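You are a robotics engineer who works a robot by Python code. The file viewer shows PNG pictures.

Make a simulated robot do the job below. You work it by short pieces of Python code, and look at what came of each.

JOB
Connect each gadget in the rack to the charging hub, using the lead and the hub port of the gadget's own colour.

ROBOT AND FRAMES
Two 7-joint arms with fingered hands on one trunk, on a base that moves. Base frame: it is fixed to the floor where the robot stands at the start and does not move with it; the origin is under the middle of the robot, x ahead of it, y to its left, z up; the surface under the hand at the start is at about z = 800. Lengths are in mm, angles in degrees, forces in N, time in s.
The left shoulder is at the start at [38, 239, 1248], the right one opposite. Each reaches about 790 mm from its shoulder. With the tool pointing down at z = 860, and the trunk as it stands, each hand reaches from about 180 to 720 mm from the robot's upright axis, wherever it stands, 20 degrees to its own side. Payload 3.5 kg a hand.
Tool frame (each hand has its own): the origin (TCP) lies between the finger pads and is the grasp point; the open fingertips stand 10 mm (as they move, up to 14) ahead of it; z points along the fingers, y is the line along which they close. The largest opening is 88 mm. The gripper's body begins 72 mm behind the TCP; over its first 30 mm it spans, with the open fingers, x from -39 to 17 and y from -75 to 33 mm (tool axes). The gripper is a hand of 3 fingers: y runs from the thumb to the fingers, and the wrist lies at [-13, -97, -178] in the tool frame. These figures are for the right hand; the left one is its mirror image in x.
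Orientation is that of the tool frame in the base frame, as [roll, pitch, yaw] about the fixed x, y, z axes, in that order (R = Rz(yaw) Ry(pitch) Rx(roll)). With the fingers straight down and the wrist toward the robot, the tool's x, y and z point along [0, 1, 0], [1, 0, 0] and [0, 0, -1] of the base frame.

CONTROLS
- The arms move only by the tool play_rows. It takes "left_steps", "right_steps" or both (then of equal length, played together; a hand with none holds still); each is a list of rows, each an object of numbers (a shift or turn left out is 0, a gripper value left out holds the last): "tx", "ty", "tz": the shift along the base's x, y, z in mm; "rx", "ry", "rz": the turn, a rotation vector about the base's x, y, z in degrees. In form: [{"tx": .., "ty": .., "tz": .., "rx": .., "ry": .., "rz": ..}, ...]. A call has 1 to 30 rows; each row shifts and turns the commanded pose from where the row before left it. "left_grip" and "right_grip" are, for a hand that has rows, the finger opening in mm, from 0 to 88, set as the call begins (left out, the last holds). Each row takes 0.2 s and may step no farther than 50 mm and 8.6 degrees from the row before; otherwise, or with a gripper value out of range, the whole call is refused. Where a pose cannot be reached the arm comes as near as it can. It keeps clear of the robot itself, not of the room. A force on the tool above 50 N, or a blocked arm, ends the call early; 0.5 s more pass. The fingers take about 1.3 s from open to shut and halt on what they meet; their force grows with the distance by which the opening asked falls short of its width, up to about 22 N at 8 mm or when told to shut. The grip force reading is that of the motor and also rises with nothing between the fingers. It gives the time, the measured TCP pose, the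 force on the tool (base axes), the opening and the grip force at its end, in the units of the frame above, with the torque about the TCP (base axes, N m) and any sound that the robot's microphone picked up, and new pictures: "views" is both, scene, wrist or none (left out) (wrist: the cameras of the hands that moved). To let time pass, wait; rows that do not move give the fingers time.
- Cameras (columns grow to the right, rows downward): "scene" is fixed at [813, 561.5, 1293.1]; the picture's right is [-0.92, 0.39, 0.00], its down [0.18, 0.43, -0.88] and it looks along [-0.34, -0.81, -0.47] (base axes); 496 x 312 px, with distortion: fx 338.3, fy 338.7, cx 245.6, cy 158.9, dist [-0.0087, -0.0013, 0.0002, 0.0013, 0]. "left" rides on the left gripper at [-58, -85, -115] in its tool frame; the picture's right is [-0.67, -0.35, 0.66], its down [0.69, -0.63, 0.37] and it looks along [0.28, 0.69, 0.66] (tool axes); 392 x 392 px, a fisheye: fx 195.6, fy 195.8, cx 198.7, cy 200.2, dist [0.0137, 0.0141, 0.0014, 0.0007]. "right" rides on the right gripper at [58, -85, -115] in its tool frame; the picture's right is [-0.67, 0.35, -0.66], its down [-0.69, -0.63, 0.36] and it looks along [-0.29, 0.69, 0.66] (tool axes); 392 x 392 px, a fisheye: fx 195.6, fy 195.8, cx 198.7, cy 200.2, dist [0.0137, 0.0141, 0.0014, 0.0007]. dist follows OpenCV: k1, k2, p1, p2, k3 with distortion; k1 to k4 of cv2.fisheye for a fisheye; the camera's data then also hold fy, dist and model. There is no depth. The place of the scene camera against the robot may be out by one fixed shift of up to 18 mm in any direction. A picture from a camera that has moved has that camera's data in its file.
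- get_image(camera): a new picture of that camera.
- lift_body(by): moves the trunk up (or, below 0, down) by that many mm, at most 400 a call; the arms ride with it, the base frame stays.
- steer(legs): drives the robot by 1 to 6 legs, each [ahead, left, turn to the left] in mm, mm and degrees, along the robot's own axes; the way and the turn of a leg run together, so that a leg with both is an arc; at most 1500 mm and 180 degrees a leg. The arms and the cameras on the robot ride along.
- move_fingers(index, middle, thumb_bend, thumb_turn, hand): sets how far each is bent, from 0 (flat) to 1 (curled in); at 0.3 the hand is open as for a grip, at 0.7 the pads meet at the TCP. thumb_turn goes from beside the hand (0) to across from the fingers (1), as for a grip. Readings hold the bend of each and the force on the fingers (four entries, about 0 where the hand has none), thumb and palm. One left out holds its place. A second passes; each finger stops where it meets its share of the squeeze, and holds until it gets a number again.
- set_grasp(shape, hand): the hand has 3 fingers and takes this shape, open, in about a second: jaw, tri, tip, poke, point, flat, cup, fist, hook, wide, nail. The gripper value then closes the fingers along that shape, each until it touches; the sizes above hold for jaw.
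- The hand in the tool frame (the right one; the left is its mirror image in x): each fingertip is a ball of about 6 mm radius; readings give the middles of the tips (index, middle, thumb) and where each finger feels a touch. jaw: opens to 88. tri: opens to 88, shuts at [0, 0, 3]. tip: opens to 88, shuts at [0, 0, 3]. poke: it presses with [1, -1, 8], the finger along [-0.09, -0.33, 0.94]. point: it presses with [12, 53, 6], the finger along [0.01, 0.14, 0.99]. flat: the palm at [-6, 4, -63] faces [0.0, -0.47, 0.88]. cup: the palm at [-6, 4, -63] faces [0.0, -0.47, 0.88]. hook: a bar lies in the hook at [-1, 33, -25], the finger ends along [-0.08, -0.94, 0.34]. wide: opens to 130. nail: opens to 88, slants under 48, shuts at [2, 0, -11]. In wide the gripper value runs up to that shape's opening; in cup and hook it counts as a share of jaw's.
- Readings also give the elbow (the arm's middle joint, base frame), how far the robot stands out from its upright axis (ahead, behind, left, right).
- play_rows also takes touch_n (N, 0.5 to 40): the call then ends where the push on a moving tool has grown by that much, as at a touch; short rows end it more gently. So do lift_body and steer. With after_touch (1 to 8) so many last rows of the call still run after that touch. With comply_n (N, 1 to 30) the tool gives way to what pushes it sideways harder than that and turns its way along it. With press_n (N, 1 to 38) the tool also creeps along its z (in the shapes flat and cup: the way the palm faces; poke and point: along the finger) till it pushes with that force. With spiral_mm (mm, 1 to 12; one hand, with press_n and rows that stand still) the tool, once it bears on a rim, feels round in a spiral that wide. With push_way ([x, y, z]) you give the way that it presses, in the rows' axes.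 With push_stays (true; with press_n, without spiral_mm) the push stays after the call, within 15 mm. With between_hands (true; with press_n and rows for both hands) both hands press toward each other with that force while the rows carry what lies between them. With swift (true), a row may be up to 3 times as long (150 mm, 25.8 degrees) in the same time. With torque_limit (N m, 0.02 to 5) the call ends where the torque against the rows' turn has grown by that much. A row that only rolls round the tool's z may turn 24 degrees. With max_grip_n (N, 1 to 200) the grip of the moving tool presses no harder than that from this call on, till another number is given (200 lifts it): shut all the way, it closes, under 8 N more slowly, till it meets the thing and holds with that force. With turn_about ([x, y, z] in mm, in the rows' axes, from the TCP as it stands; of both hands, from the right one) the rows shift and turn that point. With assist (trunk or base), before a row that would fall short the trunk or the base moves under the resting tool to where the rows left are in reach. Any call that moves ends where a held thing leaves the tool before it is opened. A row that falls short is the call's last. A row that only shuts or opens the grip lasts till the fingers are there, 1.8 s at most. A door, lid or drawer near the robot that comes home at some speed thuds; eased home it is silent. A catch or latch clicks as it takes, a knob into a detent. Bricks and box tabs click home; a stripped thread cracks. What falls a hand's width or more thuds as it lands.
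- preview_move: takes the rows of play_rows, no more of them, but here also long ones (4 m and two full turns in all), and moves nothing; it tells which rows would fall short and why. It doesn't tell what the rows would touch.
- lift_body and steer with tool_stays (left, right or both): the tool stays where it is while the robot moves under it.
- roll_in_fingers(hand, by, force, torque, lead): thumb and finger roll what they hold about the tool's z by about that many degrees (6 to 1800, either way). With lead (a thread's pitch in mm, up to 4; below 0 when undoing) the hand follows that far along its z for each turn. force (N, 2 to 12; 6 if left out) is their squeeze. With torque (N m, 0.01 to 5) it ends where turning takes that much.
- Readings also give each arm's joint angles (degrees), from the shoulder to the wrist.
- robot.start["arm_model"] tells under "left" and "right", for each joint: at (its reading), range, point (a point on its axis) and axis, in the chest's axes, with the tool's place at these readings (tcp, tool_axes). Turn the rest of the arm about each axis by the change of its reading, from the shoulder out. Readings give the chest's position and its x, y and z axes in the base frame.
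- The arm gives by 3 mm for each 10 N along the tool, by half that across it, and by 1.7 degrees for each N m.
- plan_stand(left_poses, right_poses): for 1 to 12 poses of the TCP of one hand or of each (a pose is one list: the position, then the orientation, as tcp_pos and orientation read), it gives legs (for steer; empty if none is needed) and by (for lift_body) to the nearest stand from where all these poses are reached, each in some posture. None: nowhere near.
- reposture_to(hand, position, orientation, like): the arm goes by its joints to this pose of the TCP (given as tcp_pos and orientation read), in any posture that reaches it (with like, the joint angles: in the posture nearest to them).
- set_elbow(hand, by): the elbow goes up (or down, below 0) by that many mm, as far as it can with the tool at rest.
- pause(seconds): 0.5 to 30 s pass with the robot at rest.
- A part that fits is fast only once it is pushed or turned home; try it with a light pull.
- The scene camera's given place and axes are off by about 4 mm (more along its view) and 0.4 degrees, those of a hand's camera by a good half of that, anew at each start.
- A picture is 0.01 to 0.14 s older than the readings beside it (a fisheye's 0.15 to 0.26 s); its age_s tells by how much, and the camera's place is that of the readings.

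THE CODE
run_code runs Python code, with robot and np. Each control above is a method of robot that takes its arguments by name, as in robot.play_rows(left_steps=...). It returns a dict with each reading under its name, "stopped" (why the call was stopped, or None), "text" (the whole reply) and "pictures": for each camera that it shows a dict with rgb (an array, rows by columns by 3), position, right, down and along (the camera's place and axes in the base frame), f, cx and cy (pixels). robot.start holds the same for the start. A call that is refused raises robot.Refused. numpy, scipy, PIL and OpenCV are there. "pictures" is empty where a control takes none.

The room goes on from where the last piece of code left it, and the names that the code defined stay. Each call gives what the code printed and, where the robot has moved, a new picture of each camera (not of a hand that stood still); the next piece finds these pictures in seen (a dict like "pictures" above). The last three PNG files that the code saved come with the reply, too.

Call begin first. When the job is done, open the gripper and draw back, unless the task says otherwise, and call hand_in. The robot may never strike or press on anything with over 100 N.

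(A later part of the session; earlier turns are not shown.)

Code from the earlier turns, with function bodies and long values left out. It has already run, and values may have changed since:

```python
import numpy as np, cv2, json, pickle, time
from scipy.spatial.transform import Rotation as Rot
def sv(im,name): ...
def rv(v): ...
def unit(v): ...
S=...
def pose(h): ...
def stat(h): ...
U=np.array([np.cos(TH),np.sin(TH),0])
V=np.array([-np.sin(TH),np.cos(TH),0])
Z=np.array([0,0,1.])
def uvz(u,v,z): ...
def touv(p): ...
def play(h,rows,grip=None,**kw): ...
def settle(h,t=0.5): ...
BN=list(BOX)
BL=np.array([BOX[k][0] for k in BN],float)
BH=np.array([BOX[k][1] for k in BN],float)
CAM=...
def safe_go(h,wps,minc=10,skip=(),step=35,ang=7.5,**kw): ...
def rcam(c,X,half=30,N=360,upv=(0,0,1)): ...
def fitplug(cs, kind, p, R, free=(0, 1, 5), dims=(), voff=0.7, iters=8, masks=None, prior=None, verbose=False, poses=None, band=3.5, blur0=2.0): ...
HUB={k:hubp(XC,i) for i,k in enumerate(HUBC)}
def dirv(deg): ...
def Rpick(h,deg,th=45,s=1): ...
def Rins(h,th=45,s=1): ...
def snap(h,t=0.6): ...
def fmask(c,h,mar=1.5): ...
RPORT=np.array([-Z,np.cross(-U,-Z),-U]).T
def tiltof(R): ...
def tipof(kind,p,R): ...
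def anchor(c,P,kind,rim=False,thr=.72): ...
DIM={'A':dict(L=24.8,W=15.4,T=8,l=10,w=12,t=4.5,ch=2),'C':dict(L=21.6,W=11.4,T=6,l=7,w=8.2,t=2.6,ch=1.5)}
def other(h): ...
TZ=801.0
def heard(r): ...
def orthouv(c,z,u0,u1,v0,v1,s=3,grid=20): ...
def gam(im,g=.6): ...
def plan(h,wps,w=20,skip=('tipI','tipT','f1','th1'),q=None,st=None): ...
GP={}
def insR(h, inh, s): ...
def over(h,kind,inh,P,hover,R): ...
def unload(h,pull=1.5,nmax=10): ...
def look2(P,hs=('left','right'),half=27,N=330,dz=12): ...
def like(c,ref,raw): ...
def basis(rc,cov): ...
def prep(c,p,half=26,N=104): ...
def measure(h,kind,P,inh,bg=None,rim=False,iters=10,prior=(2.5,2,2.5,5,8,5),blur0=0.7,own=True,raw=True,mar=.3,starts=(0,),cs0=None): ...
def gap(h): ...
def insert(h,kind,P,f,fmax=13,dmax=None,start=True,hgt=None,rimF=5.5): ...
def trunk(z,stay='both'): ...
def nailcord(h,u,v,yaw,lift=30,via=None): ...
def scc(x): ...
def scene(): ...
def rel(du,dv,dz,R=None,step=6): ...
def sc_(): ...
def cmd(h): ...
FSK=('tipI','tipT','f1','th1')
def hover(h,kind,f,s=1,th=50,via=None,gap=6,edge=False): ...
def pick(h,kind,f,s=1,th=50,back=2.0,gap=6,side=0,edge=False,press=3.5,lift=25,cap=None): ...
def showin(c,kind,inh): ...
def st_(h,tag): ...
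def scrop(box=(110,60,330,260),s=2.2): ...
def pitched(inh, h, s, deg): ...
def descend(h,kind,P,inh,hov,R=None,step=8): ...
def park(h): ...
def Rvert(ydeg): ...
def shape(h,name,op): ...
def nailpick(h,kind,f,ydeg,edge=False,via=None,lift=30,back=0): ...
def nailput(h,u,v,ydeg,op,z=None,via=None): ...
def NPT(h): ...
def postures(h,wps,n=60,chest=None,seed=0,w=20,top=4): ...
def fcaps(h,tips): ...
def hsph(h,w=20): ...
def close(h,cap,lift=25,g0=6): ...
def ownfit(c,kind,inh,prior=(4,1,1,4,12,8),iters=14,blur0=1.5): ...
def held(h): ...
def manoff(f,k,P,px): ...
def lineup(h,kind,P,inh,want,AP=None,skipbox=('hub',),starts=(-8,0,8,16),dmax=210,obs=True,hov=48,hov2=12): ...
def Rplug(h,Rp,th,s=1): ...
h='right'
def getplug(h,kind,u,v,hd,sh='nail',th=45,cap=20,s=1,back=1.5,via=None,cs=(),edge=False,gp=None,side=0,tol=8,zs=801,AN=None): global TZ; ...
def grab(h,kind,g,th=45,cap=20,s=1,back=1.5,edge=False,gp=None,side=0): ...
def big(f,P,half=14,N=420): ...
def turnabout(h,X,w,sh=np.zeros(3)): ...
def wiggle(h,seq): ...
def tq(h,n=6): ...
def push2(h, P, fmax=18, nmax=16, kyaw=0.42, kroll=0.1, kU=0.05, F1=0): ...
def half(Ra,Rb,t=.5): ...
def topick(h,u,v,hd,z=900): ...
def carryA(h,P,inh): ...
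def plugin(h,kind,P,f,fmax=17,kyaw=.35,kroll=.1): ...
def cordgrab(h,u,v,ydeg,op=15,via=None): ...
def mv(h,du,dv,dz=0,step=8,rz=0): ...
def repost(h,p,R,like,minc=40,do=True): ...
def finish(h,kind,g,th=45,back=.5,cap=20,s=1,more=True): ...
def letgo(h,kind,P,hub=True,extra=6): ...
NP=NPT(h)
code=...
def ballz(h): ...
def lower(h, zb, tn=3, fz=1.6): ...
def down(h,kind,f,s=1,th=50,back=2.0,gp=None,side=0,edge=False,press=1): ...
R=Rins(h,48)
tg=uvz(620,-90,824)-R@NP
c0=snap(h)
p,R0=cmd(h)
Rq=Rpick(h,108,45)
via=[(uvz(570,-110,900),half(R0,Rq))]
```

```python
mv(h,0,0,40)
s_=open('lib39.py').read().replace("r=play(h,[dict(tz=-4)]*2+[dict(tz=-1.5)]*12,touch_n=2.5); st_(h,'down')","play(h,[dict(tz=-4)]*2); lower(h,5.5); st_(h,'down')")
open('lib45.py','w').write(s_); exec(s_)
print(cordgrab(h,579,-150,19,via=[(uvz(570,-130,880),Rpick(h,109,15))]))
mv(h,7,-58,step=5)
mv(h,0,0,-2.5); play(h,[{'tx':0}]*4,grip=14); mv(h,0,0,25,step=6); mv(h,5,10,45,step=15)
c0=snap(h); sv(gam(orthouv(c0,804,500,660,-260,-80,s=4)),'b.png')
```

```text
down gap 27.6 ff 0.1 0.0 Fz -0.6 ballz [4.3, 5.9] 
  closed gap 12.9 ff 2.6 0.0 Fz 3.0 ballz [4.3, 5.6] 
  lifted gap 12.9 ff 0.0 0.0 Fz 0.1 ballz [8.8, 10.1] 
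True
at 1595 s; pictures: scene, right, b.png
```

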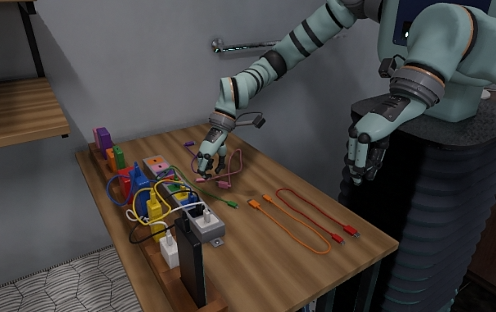

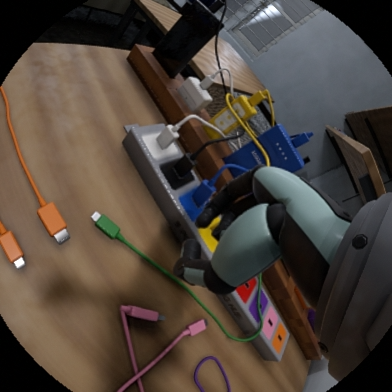

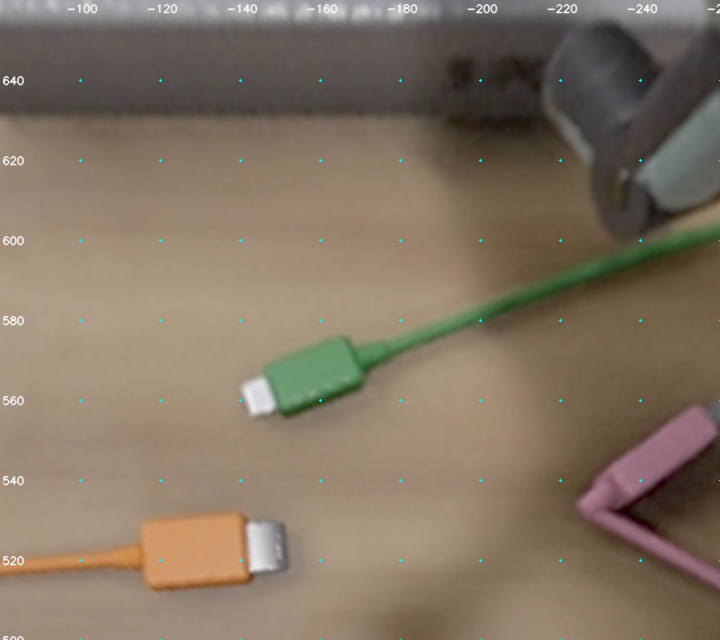

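```python
inh=getplug(h,'C',566,-158,108,back=0.5,gp=9,cs=[c0])
P=GP['green']; Ri=insR(h,inh,1); p,R0=cmd(h); Rb=Rpick(h,90,45)
wps=[(uvz(566,-170,900),R0),(uvz(590,-260,1000),Rb),(uvz(640,-340,1070),half(Rb,Ri)),(uvz(700,-370,1100),Ri)]
wps2=[(uvz(770,-370,1100),Ri),(uvz(780,-360,1050),Ri),(over(h,'C',inh,P,62,Ri),Ri)]
plan(h,wps+wps2+[(over(h,'C',inh,P,-8,Ri),Ri)])
```

```text
plug [ 565.5 -158.9  804. ] head 110.8 sd [0.4 0.4 0.2] sc [14.2 10.4 11.9] off 1.0 step 0.07
  down gap 33.4 ff 0.0 0.0 Fz 0.8 ballz [6.9, 7.0] 
  closed gap 21.2 ff 9.8 6.4 Fz 3.0 ballz [5.3, 5.5] 
  tight gap 20.1 ff 8.5 8.6 Fz 0.1 ballz [30.2, 30.2] 
in-hand change [ 0.6 -0.4  0.5] [ 2.1 -7.7 -0.9] [16.7]
theta 37.3 inh [ 1.9 -2.6 -9.1] tips [[3.0, 7.0, -10.2], [2.1, -13.1, -11.3]]
[ 26  41 -26  82 108 -60  15] 0.0 (35.1, 'f2', 'hub') el [ 250. -413. 1047.]
[ 22  58 -19  97 100 -52  42] 0.0 (80.8, 'fore1.00', 'bar') el [ 219. -479. 1103.]
[ 32  58  -8  85 112 -68 -23] 0.3 (80.3, 'fore1.00', 'bar') el [ 256. -474. 1128.]
[ 41  50  -2  72 113 -81 -88] 0.4 (90.5, 'fore1.00', 'bar') el [ 299. -443. 1127.]
[  59   43   -5   41  110  -83 -103] 0.2 (127.1, 'f2', 'shelf') el [ 366. -393. 1175.]
[  60   39   -4   32  109  -79 -113] 0.1 (117.1, 'f2', 'shelf') el [ 375. -373. 1168.]
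[  57   36   -3   30  109  -75 -120] 0.1 (88.5, 'f2', 'greenG') el [ 370. -367. 1148.]
[  55   32    0   21  108  -71 -133] 15.0 (21.6, 'f2', 'greenG') el [ 370. -350. 1130.]
right hand would fall short: row 17 (row 17: the arm is stretched; short by 32.0 mm and 0.0 degrees; the last pose is in reach with the trunk moved by -100.0 mm; with assist the robot looks for a place from which the rows are in reach)
at 1612 s; pictures: scene, right, p.png
```

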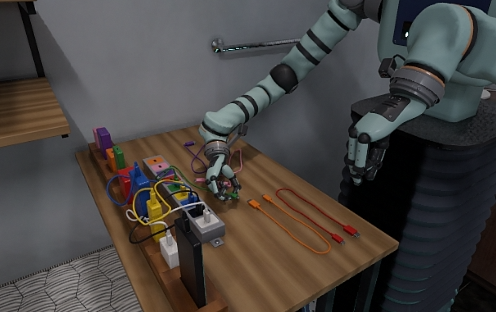

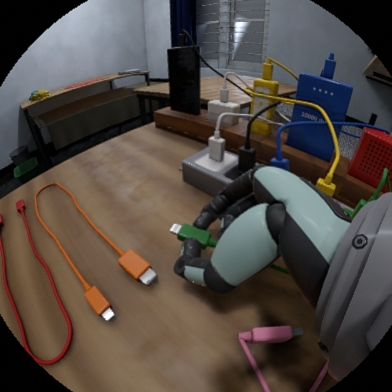

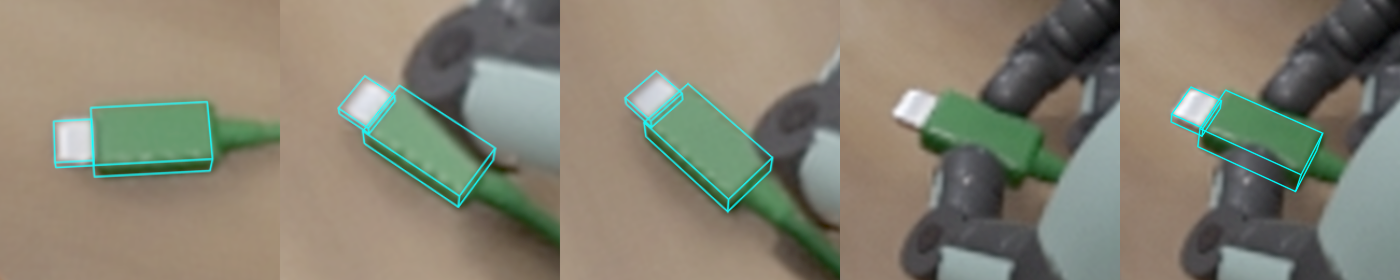

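```python
ok=safe_go(h,wps,minc=10,step=18,ang=5); print(ok,held(h)); st_(h,'up')
print(S.r['stands out'],S.r['trunk travel left (down, up)'])
trunk(1130); print(S.r['stands out'],held(h)); stat(h)
c=snap(h); inh=ownfit(c,'C',inh); sv(showin(c,'C',inh),'a.png'); sv(scrop((70,40,310,260),3.5),'b.png')
Ri=insR(h,inh,1)
wps2=[(uvz(770,-370,1100),Ri),(uvz(780,-360,1050),Ri),(over(h,'C',inh,P,62,Ri),Ri)]
plan(h,wps2+[(over(h,'C',inh,P,-12,Ri),Ri)])
```

```text
True True
  up gap 20.2 ff 9.1 8.9 Fz 0.1 ballz [303.8, 304.6] 
[619.0, 264.0, 508.0, 532.0] [-325.0, 129.0]
trunk None [102.5, 16.8, 1125.6]
[620.0, 264.0, 516.0, 552.0] True
right p [ 752.4 -245.4 1101.3] o [-178.8   52.3 -167.2] F [ 0.1 -0.6  0.1] w 7.2 g 9.2 q [ 52  65   0  82 123 -89 -70] el [ 405 -420 1066] stop None
in-hand change [-0.3 -0.2  0.6] [ 2.6 -5.9  1.8] [14.1]
[ 64  55  -2  61 119 -89 -87] 0.0 (95.6, 'fore1.00', 'bar') el [ 382. -434. 1069.]
[ 60  51  -1  60 116 -85 -92] 0.0 (120.6, 'f2', 'shelf') el [ 381. -425. 1042.]
[ 54  48   0  63 114 -81 -97] 0.0 (87.6, 'f2', 'greenG') el [ 367. -424. 1011.]
[  49   43    2   59  112  -77 -107] 0.0 (17.8, 'f2', 'greenG') el [ 359. -410.  979.]
every row is in reach
at 1625 s; pictures: scene, right, a.png, b.png
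```

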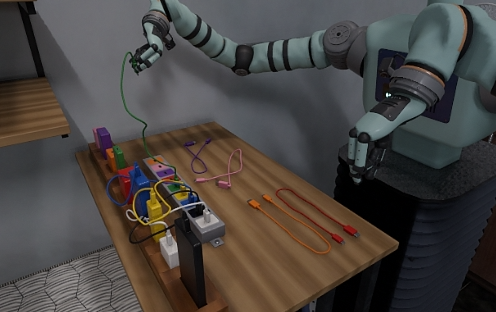

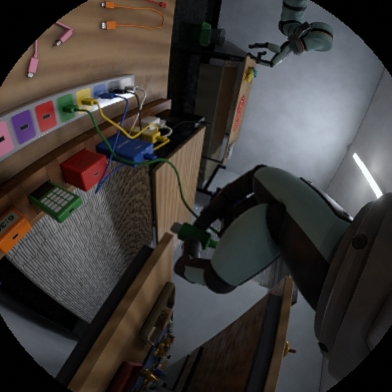

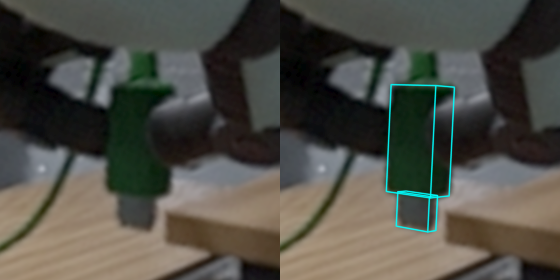

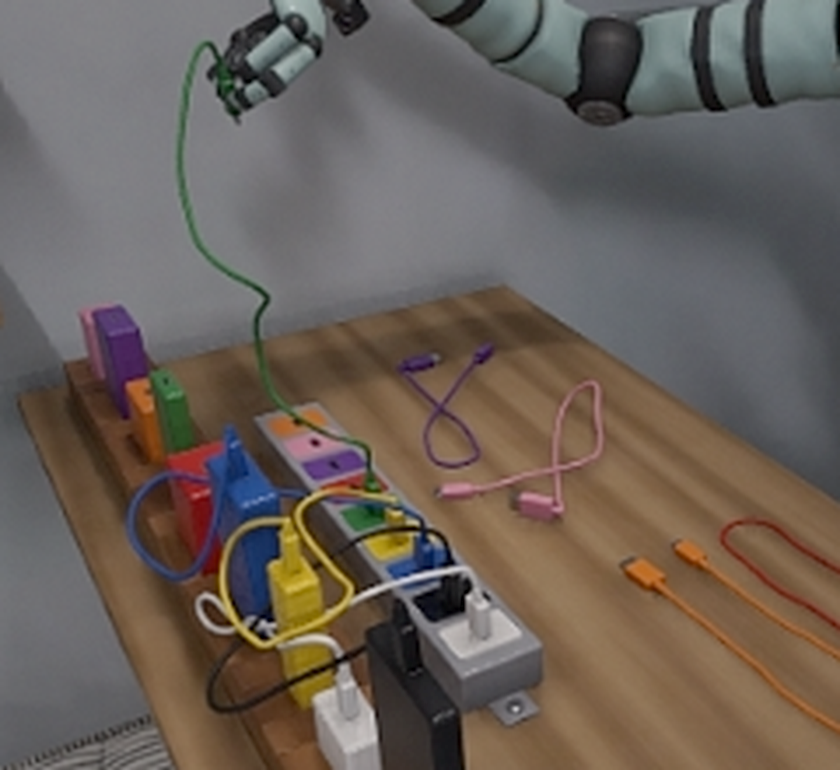

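```python
wps2=[(uvz(780,-400,1100),Ri),(uvz(795,-390,1050),Ri),(over(h,'C',inh,P,62,Ri),Ri)]
ok=safe_go(h,wps2,minc=10,step=15,ang=4); print(ok,held(h)); st_(h,'up')
c=snap(h); inh=ownfit(c,'C',inh); sv(showin(c,'C',inh),'a.png'); sv(scrop((60,60,300,260),3.5),'b.png')
```

```text
True True
  up gap 20.5 ff 10.2 10.0 Fz -0.6 ballz [200.4, 202.1] 
in-hand change [-0.2  0.5 -0.3] [-0.2  1.9  1.7] [9.3]
at 1629 s; pictures: scene, right, a.png, b.png
```

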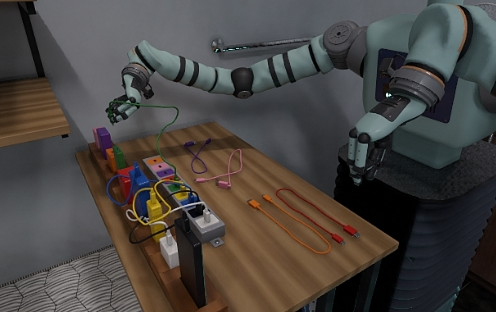

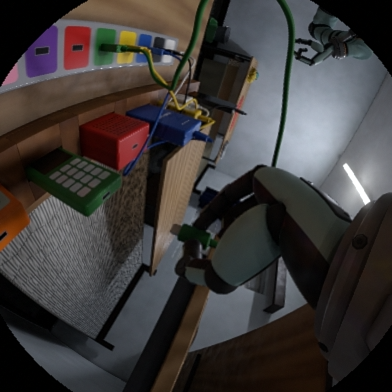

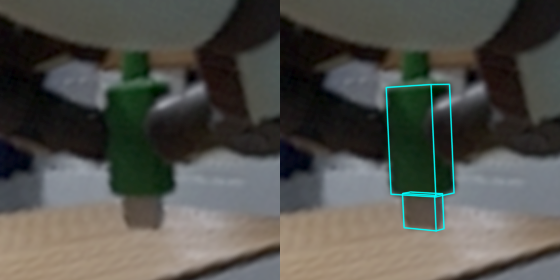

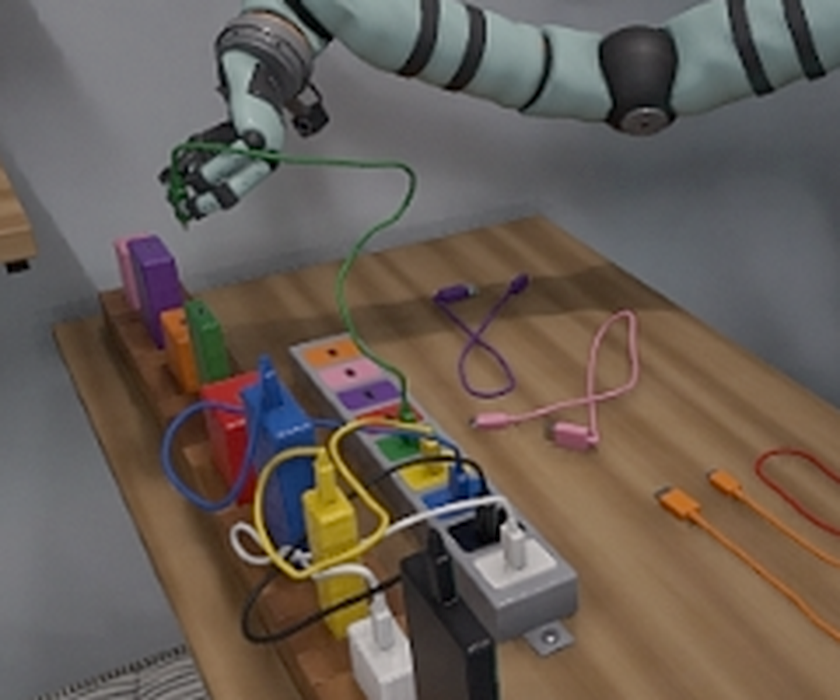

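```python
Ri=insR(h,inh,1)
descend(h,'C',P,inh,14,R=Ri); st_(h,'low')
c=snap(h); inh=ownfit(c,'C',inh); cl=snap('left',0)
sv(np.hstack([scrop((60,60,300,260),3),cv2.resize(gam(cl['rgb']),(600,600))]),'b.png')
```

```text
low gap 20.5 ff 10.2 10.2 Fz -0.9 ballz [155.3, 156.4] 
in-hand change [-0.1  0.2  0.3] [ 0.7 -1.   1.4] [13.2]
at 1631 s; pictures: scene, right, b.png
```

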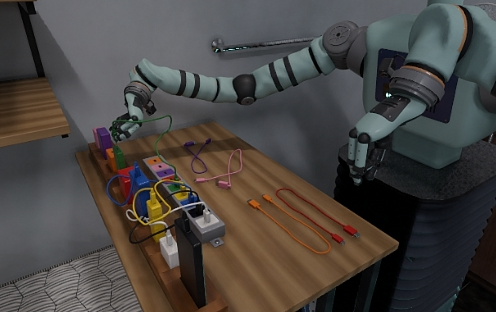

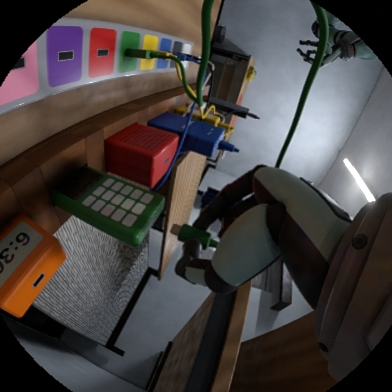

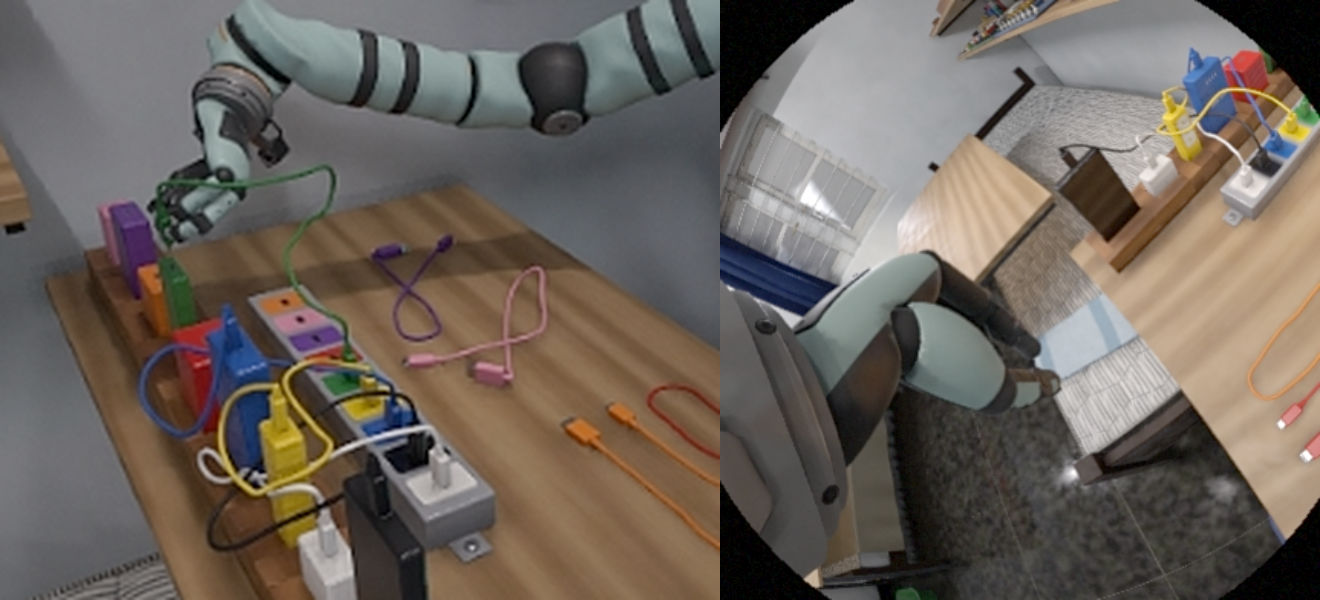

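```python
def addbox(n,lo,hi):
    global BL,BH,BN
    if n in BN: return
    BN=list(BN)+[n]; BL=np.vstack([BL,lo]); BH=np.vstack([BH,hi])
for k in ('blue','yellow','black','white'):
    a=touv(GP[k]); addbox(k+'P',a+[-6,-8,0],a+[6,8,36])
mv(h,0,0,30)
S.el=(0.2,0.33); S.vmin=-290; S.zcab=945
f=lineup(h,'C',P,inh,unit(-U*.6+V*.75+Z*.27),skipbox=('greenG',),starts=(-6,0,6),hov=50,dmax=215); big(f,P)
```

```text
view left True of 18 D 213 dir [-0.72  0.64  0.27] tcp [ 759. -222. 1033.] (49.6, 'tipT', 'blueP')
starts [(-6, 0.17), (0, 0.23), (6, 0.33)]
tip-port [-0.3  0.7 13.2] tilt [-2.   1.2  1.7] anch [(1.8, 0.89), None] sd [0.3 0.5 0.5 1.7 1.3 0.9] sc [ 4.7 13.5] centre-ball [0.8 0.8 0.6]
tip-port [ 0.6 -0.5  5.2] tilt [ 0.8  0.1 -0.4] anch [(1.8, 0.89), ('low', 0.49)] sd [0.3 0.4 0.4 1.4 1.  0.7] sc [6.2 9.6] centre-ball [ 0.1  1.  -1. ]
at 1642 s; pictures: scene, right, left, m.png, b.png
```

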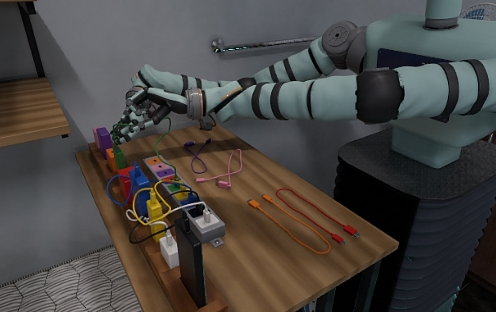

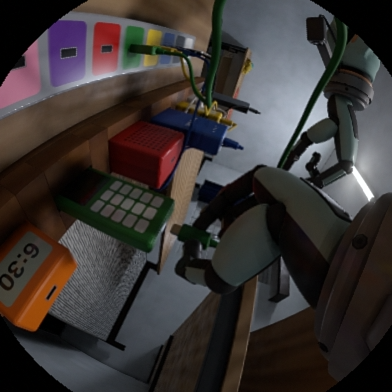

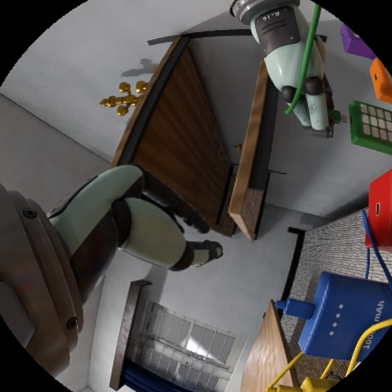

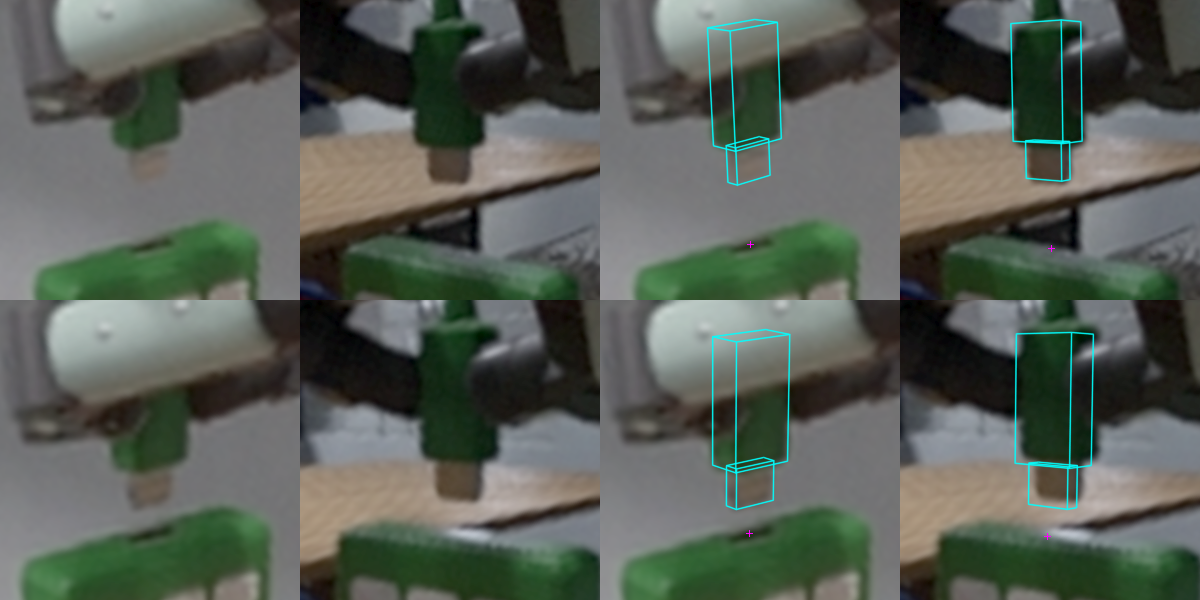

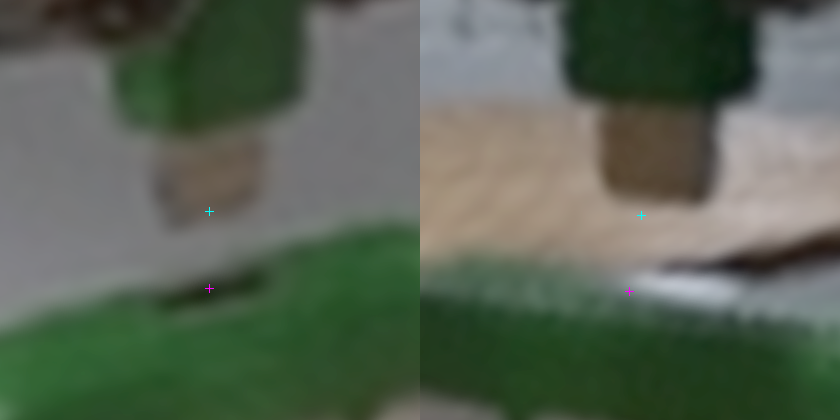

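```python
f['e']=np.array([0.1,-0.1,5.3])
ok=plugin(h,'C',P,f,kyaw=.4,fmax=16); print(ok, S.r.get('right_touch'))
sv(look2(P),'a.png')
```

```text
1.5:-1(-1,0)g10,w20 0.5:0(-1,1)g10,w20 -0.5:2(-0,0)g10,w20 -1.5:2(1,1)g13,w20 -2.5:4(-1,-1)g16,w20 -3.5:4(-1,0)g19,w19 -4.5:5(0,1)g20,w18
1:5(-1,1)T30,w18 2:6(-1,1)T-30,w19 3:7(-1,0)T0,w19 4:8(1,0)T-10,w19 5:10(1,-0)T-20,w19 6:10(1,1)T-40,w19 7:12(1,1)T-20,w19 8:12(1,1)T-50,w19 9:12(1,1)T-60,w18 10:14(0,1)T-30,w18 11:13(2,1)T-50,w18 12:15(1,2)T-70,w18 13:13(1,2)T-60,w18
False [[2.7, 5.3, -10.1], None, [-2.2, -7.8, -8.0]]
at 1659 s; pictures: scene, right, a.png
```

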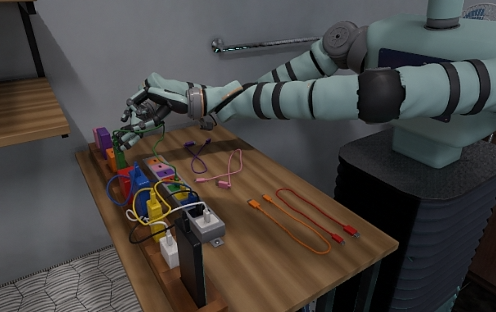

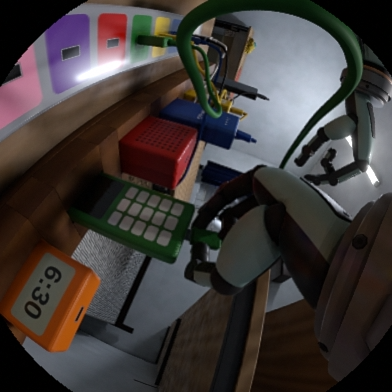

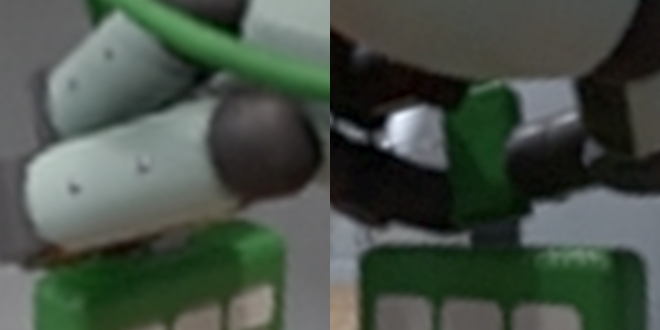

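```python
play(h,[dict(tz=1,rz=1.4)]*4+[{'tx':0}]); unload(h,pull=-2.0)
play(h,[{'tx':0}]*5,grip=17); st_(h,'open')
mv(h,0,0,10,step=3)
p,R0=pose(h); print([ (touv(p+R0@np.array(t)-P)).round(1) for t in S.r['right_fingertips']], Rot.from_matrix(R0@Rins(h,33).T).as_rotvec(degrees=True))
sv(look2(P,dz=16,half=28,N=420),'a.png')
```

```text
unload 5.2 2.8 3.0 4.5 1.4
  open gap 29.3 ff 0.0 0.0 Fz -0.8 ballz [131.9, 130.3] 
[array([ 1.9, 14.1, 21. ]), array([-18.8,  -6.9,  42.6]), array([  0.4, -15.2,  19.3])] [ 5.81 -0.05  2.32]
at 1668 s; pictures: scene, right, a.png
```

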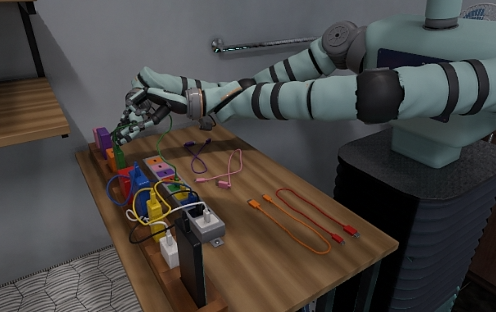

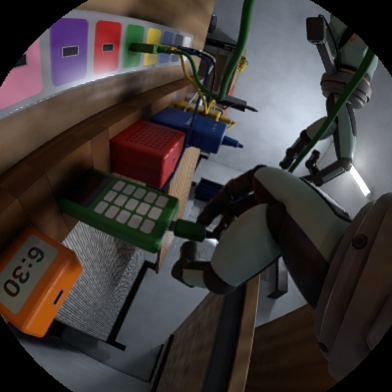

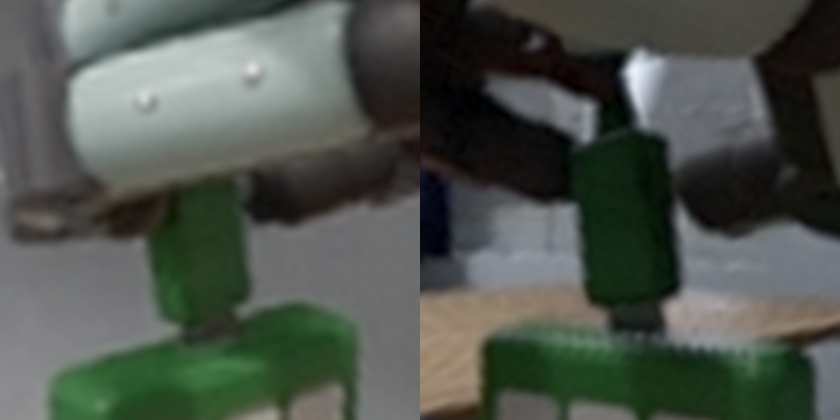

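```python
code='''
def lean(h,kind,P,depth=3,own=True,show='a.png',t0=(0,0,0)):
    co,ch=snap(other(h)),snap(h,0); co=dict(co)
    a,i=anchor(S.bg,P,kind); co.update({k:a[k] for k in('position','right','down','along')}); co['bg']=S.bg['rgb']
    cs=[co,ch] if own else [co]
    for c in cs: c['poses']=dict(c['poses']); c['poses'][h]=(ch['tp2'],ch['tR2'])
    l=DIM[kind]['l']; R0=rv(U*t0[0]+V*t0[1]+Z*t0[2])@RPORT; p0=P-R0[:,0]*(DIM[kind]['L']/2+l-depth)
    DIM[kind]['l']=max(l-depth-.5,1)
    try: g=fitplug(cs,kind,p0,R0,free=range(6),masks=[fmask(c,h,.3) for c in cs],voff=[.4,1.5][:len(cs)],iters=12,prior=(2,1,1,5,8,8),band=2.5,blur0=1)
    finally: DIM[kind]['l']=l
    t=tiltof(g['R']); print('tilt',t.round(1),'sd',g['sd'].round(1),'tip',touv(tipof(kind,g['p'],g['R'])-P).round(1),g['sc'])
    raw=np.hstack([gam(rcam(c,P+Z*14,26,260)['rgb'],.7) for c in cs]); sv(np.hstack([raw,gam(g['im'],.7)]),show); return t
'''
open('lib46.py','w').write(code); exec(code)
t=lean(h,'C',P,t0=(-5,0,0),show='b.png')
mv(h,-0.8,0.3,-2,step=2)
play(h,[{'tx':0}]*5,grip=0,max_grip_n=8); st_(h,'closed')
play(h,[{'tx':0}]*4,grip=0,max_grip_n=200); st_(h,'tight'); print(touv(S.r[h+'_ft_force'])-S.F0,S.r.get('right_touch'))
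t=lean(h,'C',P)
```

```text
tilt [-9.8  2.6 -0.9] sd [0.5 0.4 0.4 2.2 1.  0.7] tip [-1.  -2.1 -2.9] [10.5 21.2]
  closed gap 22.4 ff 6.2 6.0 Fz 0.3 ballz [138.8, 139.0] 
  tight gap 22.2 ff 18.3 18.7 Fz 0.8 ballz [140.0, 140.8] 
[-0.46 -0.33  0.7 ] [[1.8, 5.3, -6.6], None, [3.4, -8.1, -7.1]]
tilt [-4.1  2.8 -1.9] sd [0.5 0.5 0.4 1.9 1.6 1.2] tip [-1.5 -1.7 -3. ] [11.  24.9]
at 1673 s; pictures: scene, right, b.png, a.png
```

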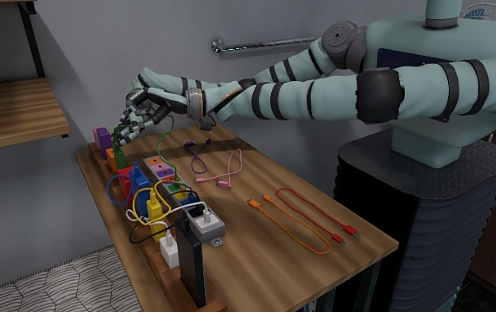

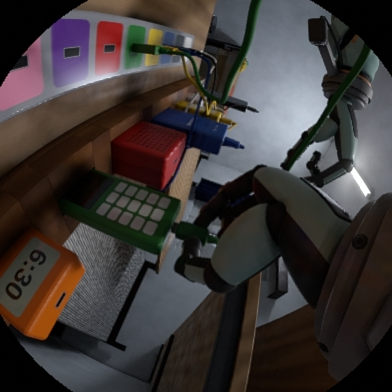

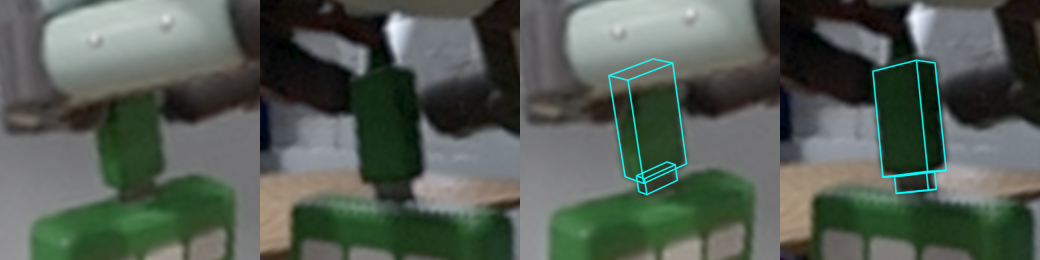

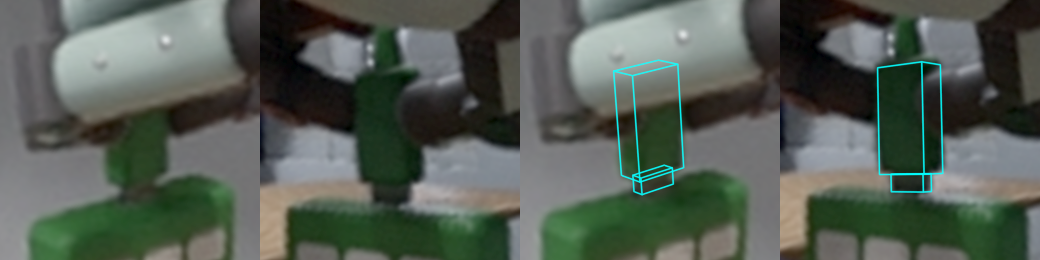

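```python
turnabout(h,P-Z*3,U*4-V*2); settle(h); print(touv(S.r[h+'_ft_force'])-S.F0)
ok=push2(h,P,fmax=16,nmax=11,kyaw=.3,kroll=.2,kU=.05); print(ok,S.r.get('right_touch'))
sv(look2(P),'a.png')
```

```text
[-0.23 -0.77  3.1 ]
1:3(-0,-0)T10,w20 2:4(0,-1)T20,w20 3:6(0,0)T-20,w21 4:6(0,-1)T-10,w21 5:8(0,-0)T-10,w21 6:8(0,1)T-30,w20 7:9(0,-0)T10,w20 8:10(1,0)T30,w20 9:10(1,0)T30,w20 10:7(0,1)T40,w20 heard: snap 11:10(1,0)T-10,w20
True [[3.0, 5.9, -9.2], None, [1.5, -6.9, -8.7]]
at 1683 s; pictures: scene, right, a.png
```

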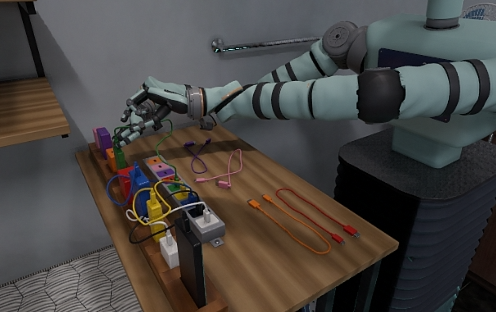

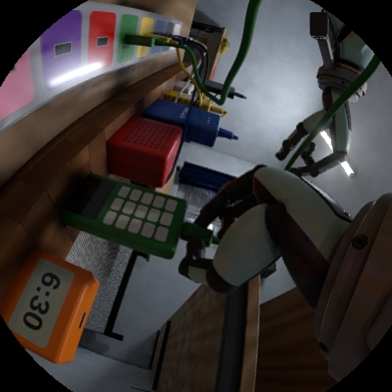

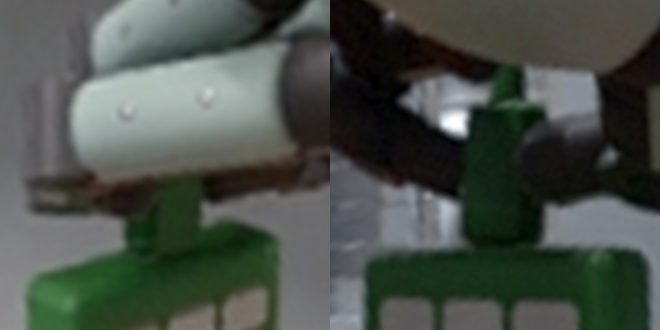

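```python
play(h,[dict(tz=1,rz=1)]*3+[{'tx':0}]); unload(h,pull=-2.5)
play(h,[{'tx':0}]*4,grip=19); st_(h,'open')
mv(h,-20,0,2,step=5); mv(h,-8,-35,4,step=7)
sv(look2(P),'a.png')
print(park('left'))
mv(h,-10,-40,10,step=10); print(touv(pose(h)[0]),S.r[h+'_ft_force'])
sv(scrop((60,60,300,260),3.5),'b.png')
```

```text
unload 2.5 0.9
  open gap 30.7 ff 0.0 0.1 Fz 0.1 ballz [136.0, 130.6] 
True
[ 735.16 -434.57  947.6 ] [0.4, -0.6, 0.2]
at 1695 s; pictures: scene, right, left, a.png, b.png
```

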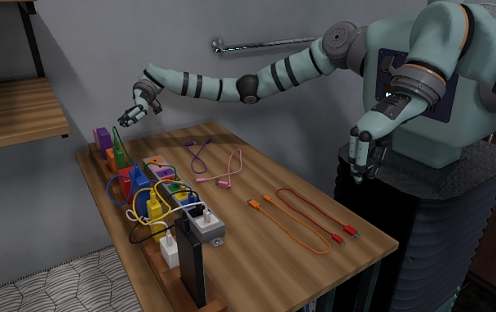

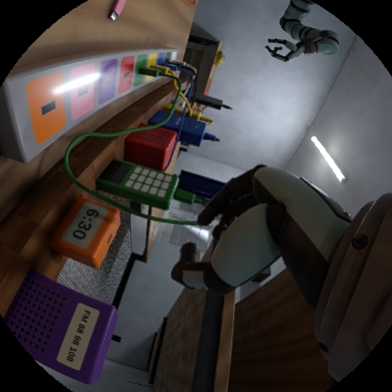

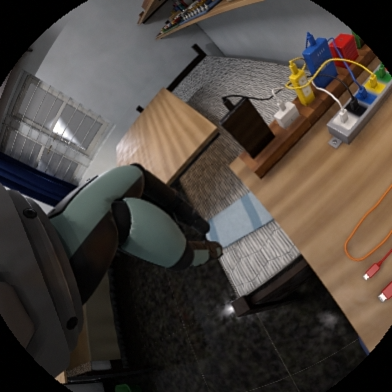

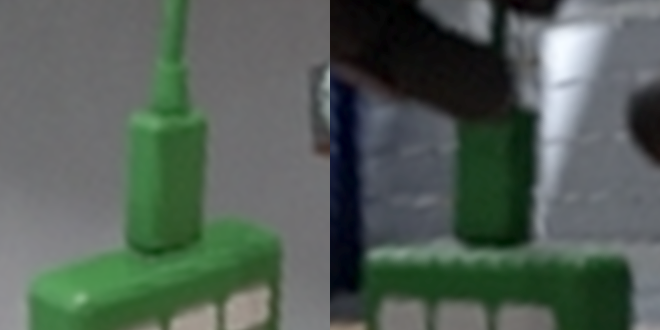

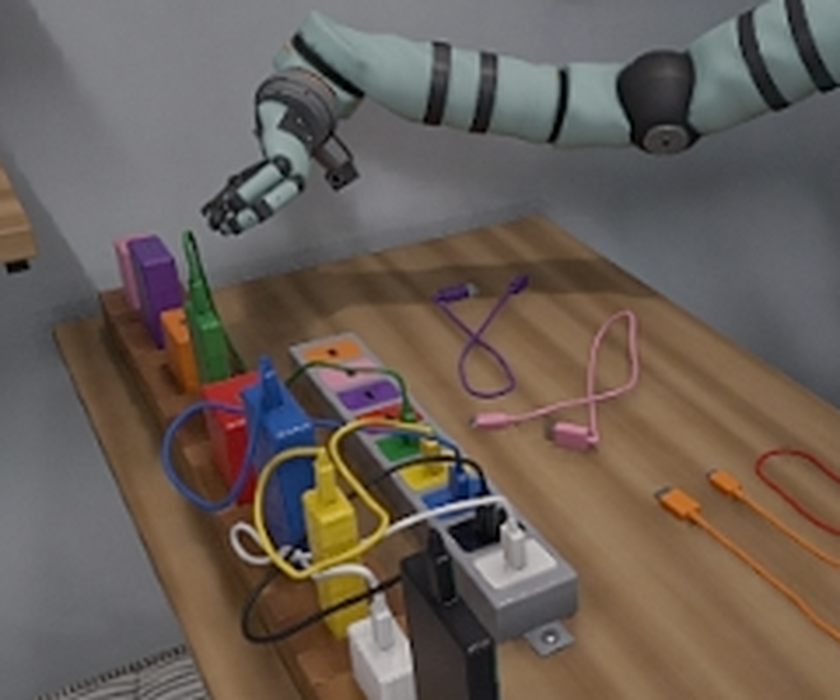

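```python
a=touv(GP['green']); addbox('greenP',a+[-6,-8,0],a+[6,8,50])
p,R0=cmd(h); R5=Rins(h,45)
print(safe_go(h,[(uvz(680,-430,1010),R0),(uvz(620,-330,1030),R5)],minc=15))
trunk(1245); stat(h)
Rb=Rpick(h,60,45); R=Rpick(h,92,45)
via=[(uvz(590,-270,1010),half(R5,Rb)),(uvz(560,-200,980),Rb),(uvz(500,-70,950),Rpick(h,78,45))]
plan(h,via+[(uvz(420,50,880)-R@NP,R),(uvz(401,64,807)-R@NP,R)])
```

```text
True
trunk None [67.2, 10.7, 1246.5]
right p [ 666.  -219.4 1029.6] o [-179.9   45.  -170.1] F [-0.1  0.2  0.5] w 20.2 g 0.0 q [ 23  54  -5  96 107 -71 -75] el [ 304 -427 1094] stop None
[ 13  46  -5 110  74 -54   5] 0.5 (87.7, 'fore1.00', 'bar') el [ 190. -452. 1046.]
[  7  13   0 122  42 -82  80] 0.0 (118.7, 'fore1.00', 'bar') el [ 161. -307.  956.]
[  3   9 -17 123  39 -77  73] 0.0 (159.9, 'f2', 'table') el [ 135. -278.  947.]
[ -4   4 -36 112  26 -58  61] 0.0 (80.2, 'f2', 'table') el [  95. -245.  944.]
[ -6   4 -39  99  19 -40  56] 0.0 (7.2, 'f2', 'table') el [  83. -243.  944.]
every row is in reach
at 1700 s; pictures: scene, right
```

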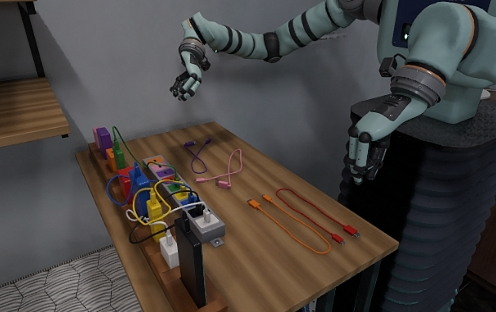

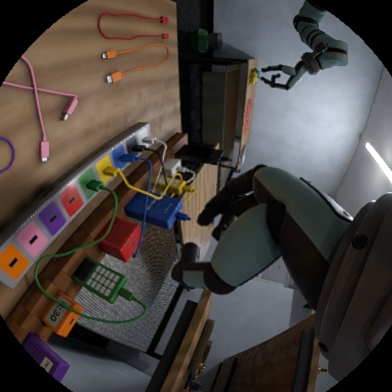

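```python
inh=getplug(h,'A',401,64,92,via=via,back=0.5,gp=9)
```

```text
plug [401.1  61.  805. ] head 92.8 sd [0.4 0.4 0.3] sc [11.5 15. ] off 0.7 step 0.07
  down gap 37.3 ff 0.0 0.0 Fz 0.8 ballz [6.0, 7.4] 
  closed gap 25.8 ff 6.3 6.0 Fz 2.1 ballz [6.6, 8.4] 
  tight gap 25.0 ff 7.6 7.6 Fz -0.7 ballz [29.8, 30.0] 
in-hand change [ 1.2  0.3 -1.1] [-0.7 -0.4 -1.9] [18.5]
theta 44.6 inh [ 1.9 -2.2 -8.3] tips [[2.9, 10.6, -10.2], [1.7, -14.4, -11.6]]
at 1723 s; pictures: scene, right, p.png
```

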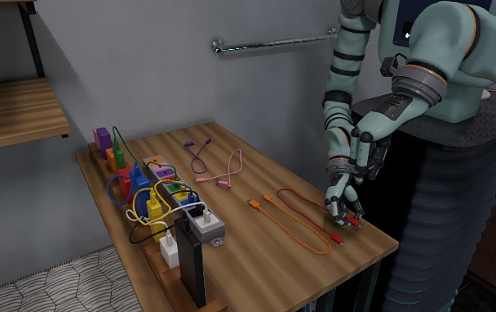

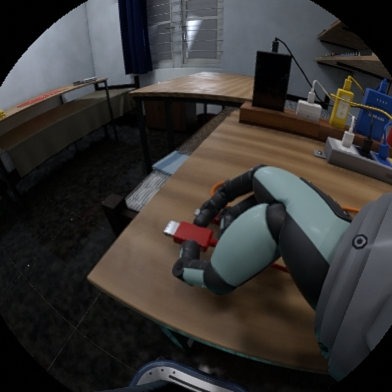

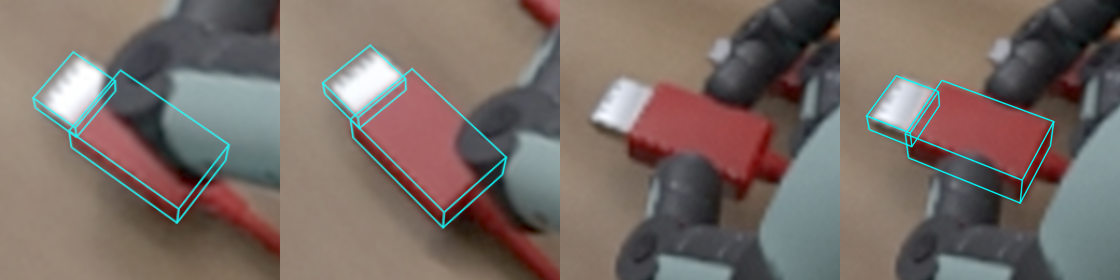

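```python
P=HUB['red']; Ri=insR(h,inh,1); p,R0=cmd(h); Rb=Rpick(h,60,45)
wps=[(uvz(405,45,900),R0),(uvz(450,-180,930),Rpick(h,70,45)),(uvz(510,-450,915),Rpick(h,50,45)),(uvz(560,-400,940),Rb),(uvz(600,-335,955),half(Rb,Ri)),(over(h,'A',inh,P-V*15-U*25,70,Ri),Ri),(over(h,'A',inh,P,50,Ri),Ri)]
plan(h,wps)
ok=safe_go(h,wps,minc=25,step=18,ang=5); print(ok,held(h)); st_(h,'over')
c=snap(h); inh=ownfit(c,'A',inh); sv(showin(c,'A',inh),'a.png'); sv(scrop((110,100,370,300),3.5),'b.png')
```

```text
[  1  15 -42 120  26 -62  77] 0.0 (57.5, 'f2', 'table') el [ 119. -295.  952.]
[-11  35 -15 131  38 -57  84] 0.0 (113.6, 'f2', 'table') el [  62. -405. 1001.]
[-13  58   1 101  60 -30  71] 0.0 (67.6, 'fore1.00', 'bar') el [  68. -492. 1090.]
[  0  63 -10  98  71 -32  65] 0.0 (57.6, 'fore1.00', 'bar') el [ 128. -502. 1105.]
[ 18  67 -29  96  95 -21 -21] 0.1 (53.3, 'fore1.00', 'bar') el [ 193. -504. 1134.]
[ 26  53 -25  81 108 -50 -96] 0.5 (62.2, 'fore1.00', 'bar') el [ 242. -458. 1089.]
[  31   47  -27   72  107  -50 -100] 0.0 (78.6, 'f2', 'hub') el [ 266. -433. 1078.]
every row is in reach
True True
  over gap 26.4 ff 8.4 8.4 Fz 0.6 ballz [104.7, 104.5] 
in-hand change [1.2 0.3 0.1] [  2.5 -17.    0.4] [10.3]
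at 1740 s; pictures: scene, right, a.png, b.png
```

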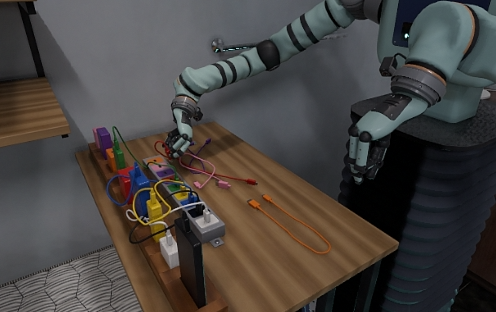

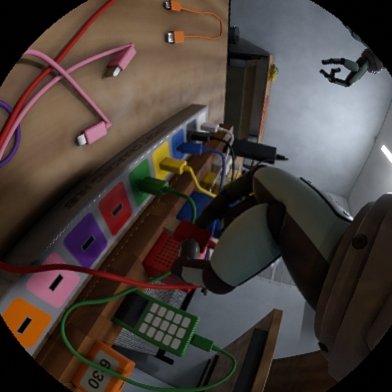

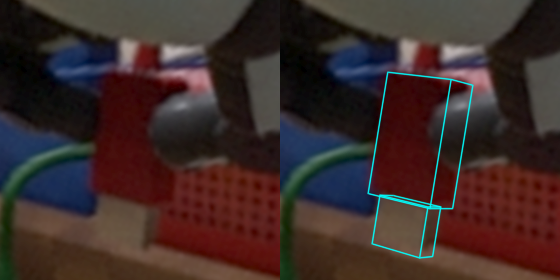

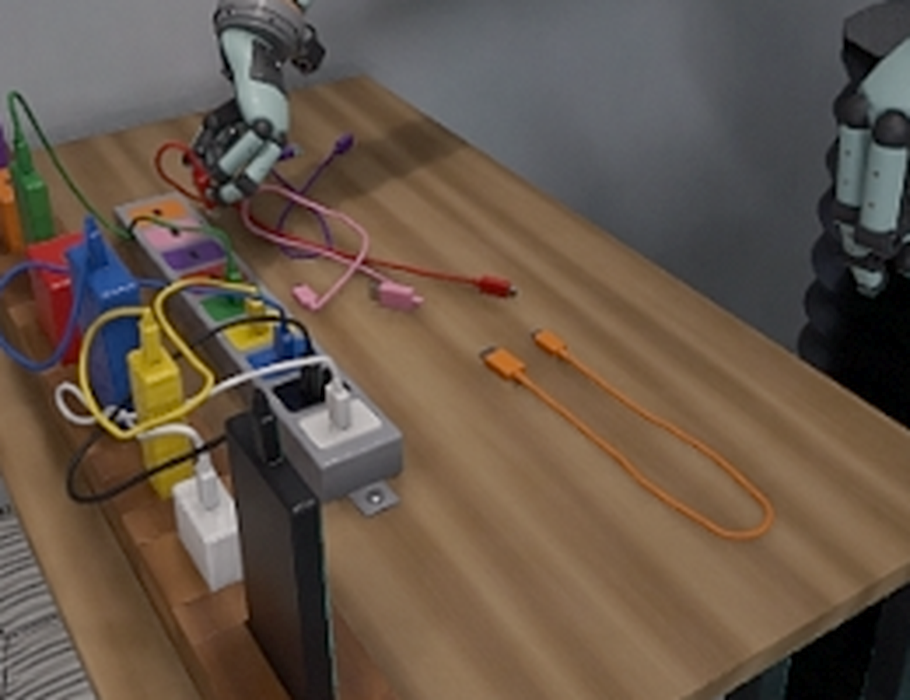

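```python
Ri=insR(h,pitched(inh,h,1,0),1)
print(safe_go(h,[(over(h,'A',inh,P,50,Ri),Ri)],minc=8,step=10,ang=3))
plan(h,[(over(h,'A',inh,P,-14,Ri),Ri)]); print('cam',touv(over(h,'A',inh,P,-12,Ri)+Ri@CAM[h][0]))
c=snap(h); inh=ownfit(c,'A',inh); print(np.degrees(np.arctan2(inh[1][2,0],abs(inh[1][0,0]))))
sv(showin(c,'A',inh),'a.png')
```

```text
True
[  23   32  -12   61  117  -47 -143] 0.0 (10.9, 'f2', 'hub') el [ 242. -383. 1016.]
every row is in reach
cam [ 540.49 -390.05  845.23]
in-hand change [-0.8 -0.3  0. ] [ 0.8  7.  -1.1] [21.9]
34.52210333050876
at 1743 s; pictures: scene, right, a.png
```

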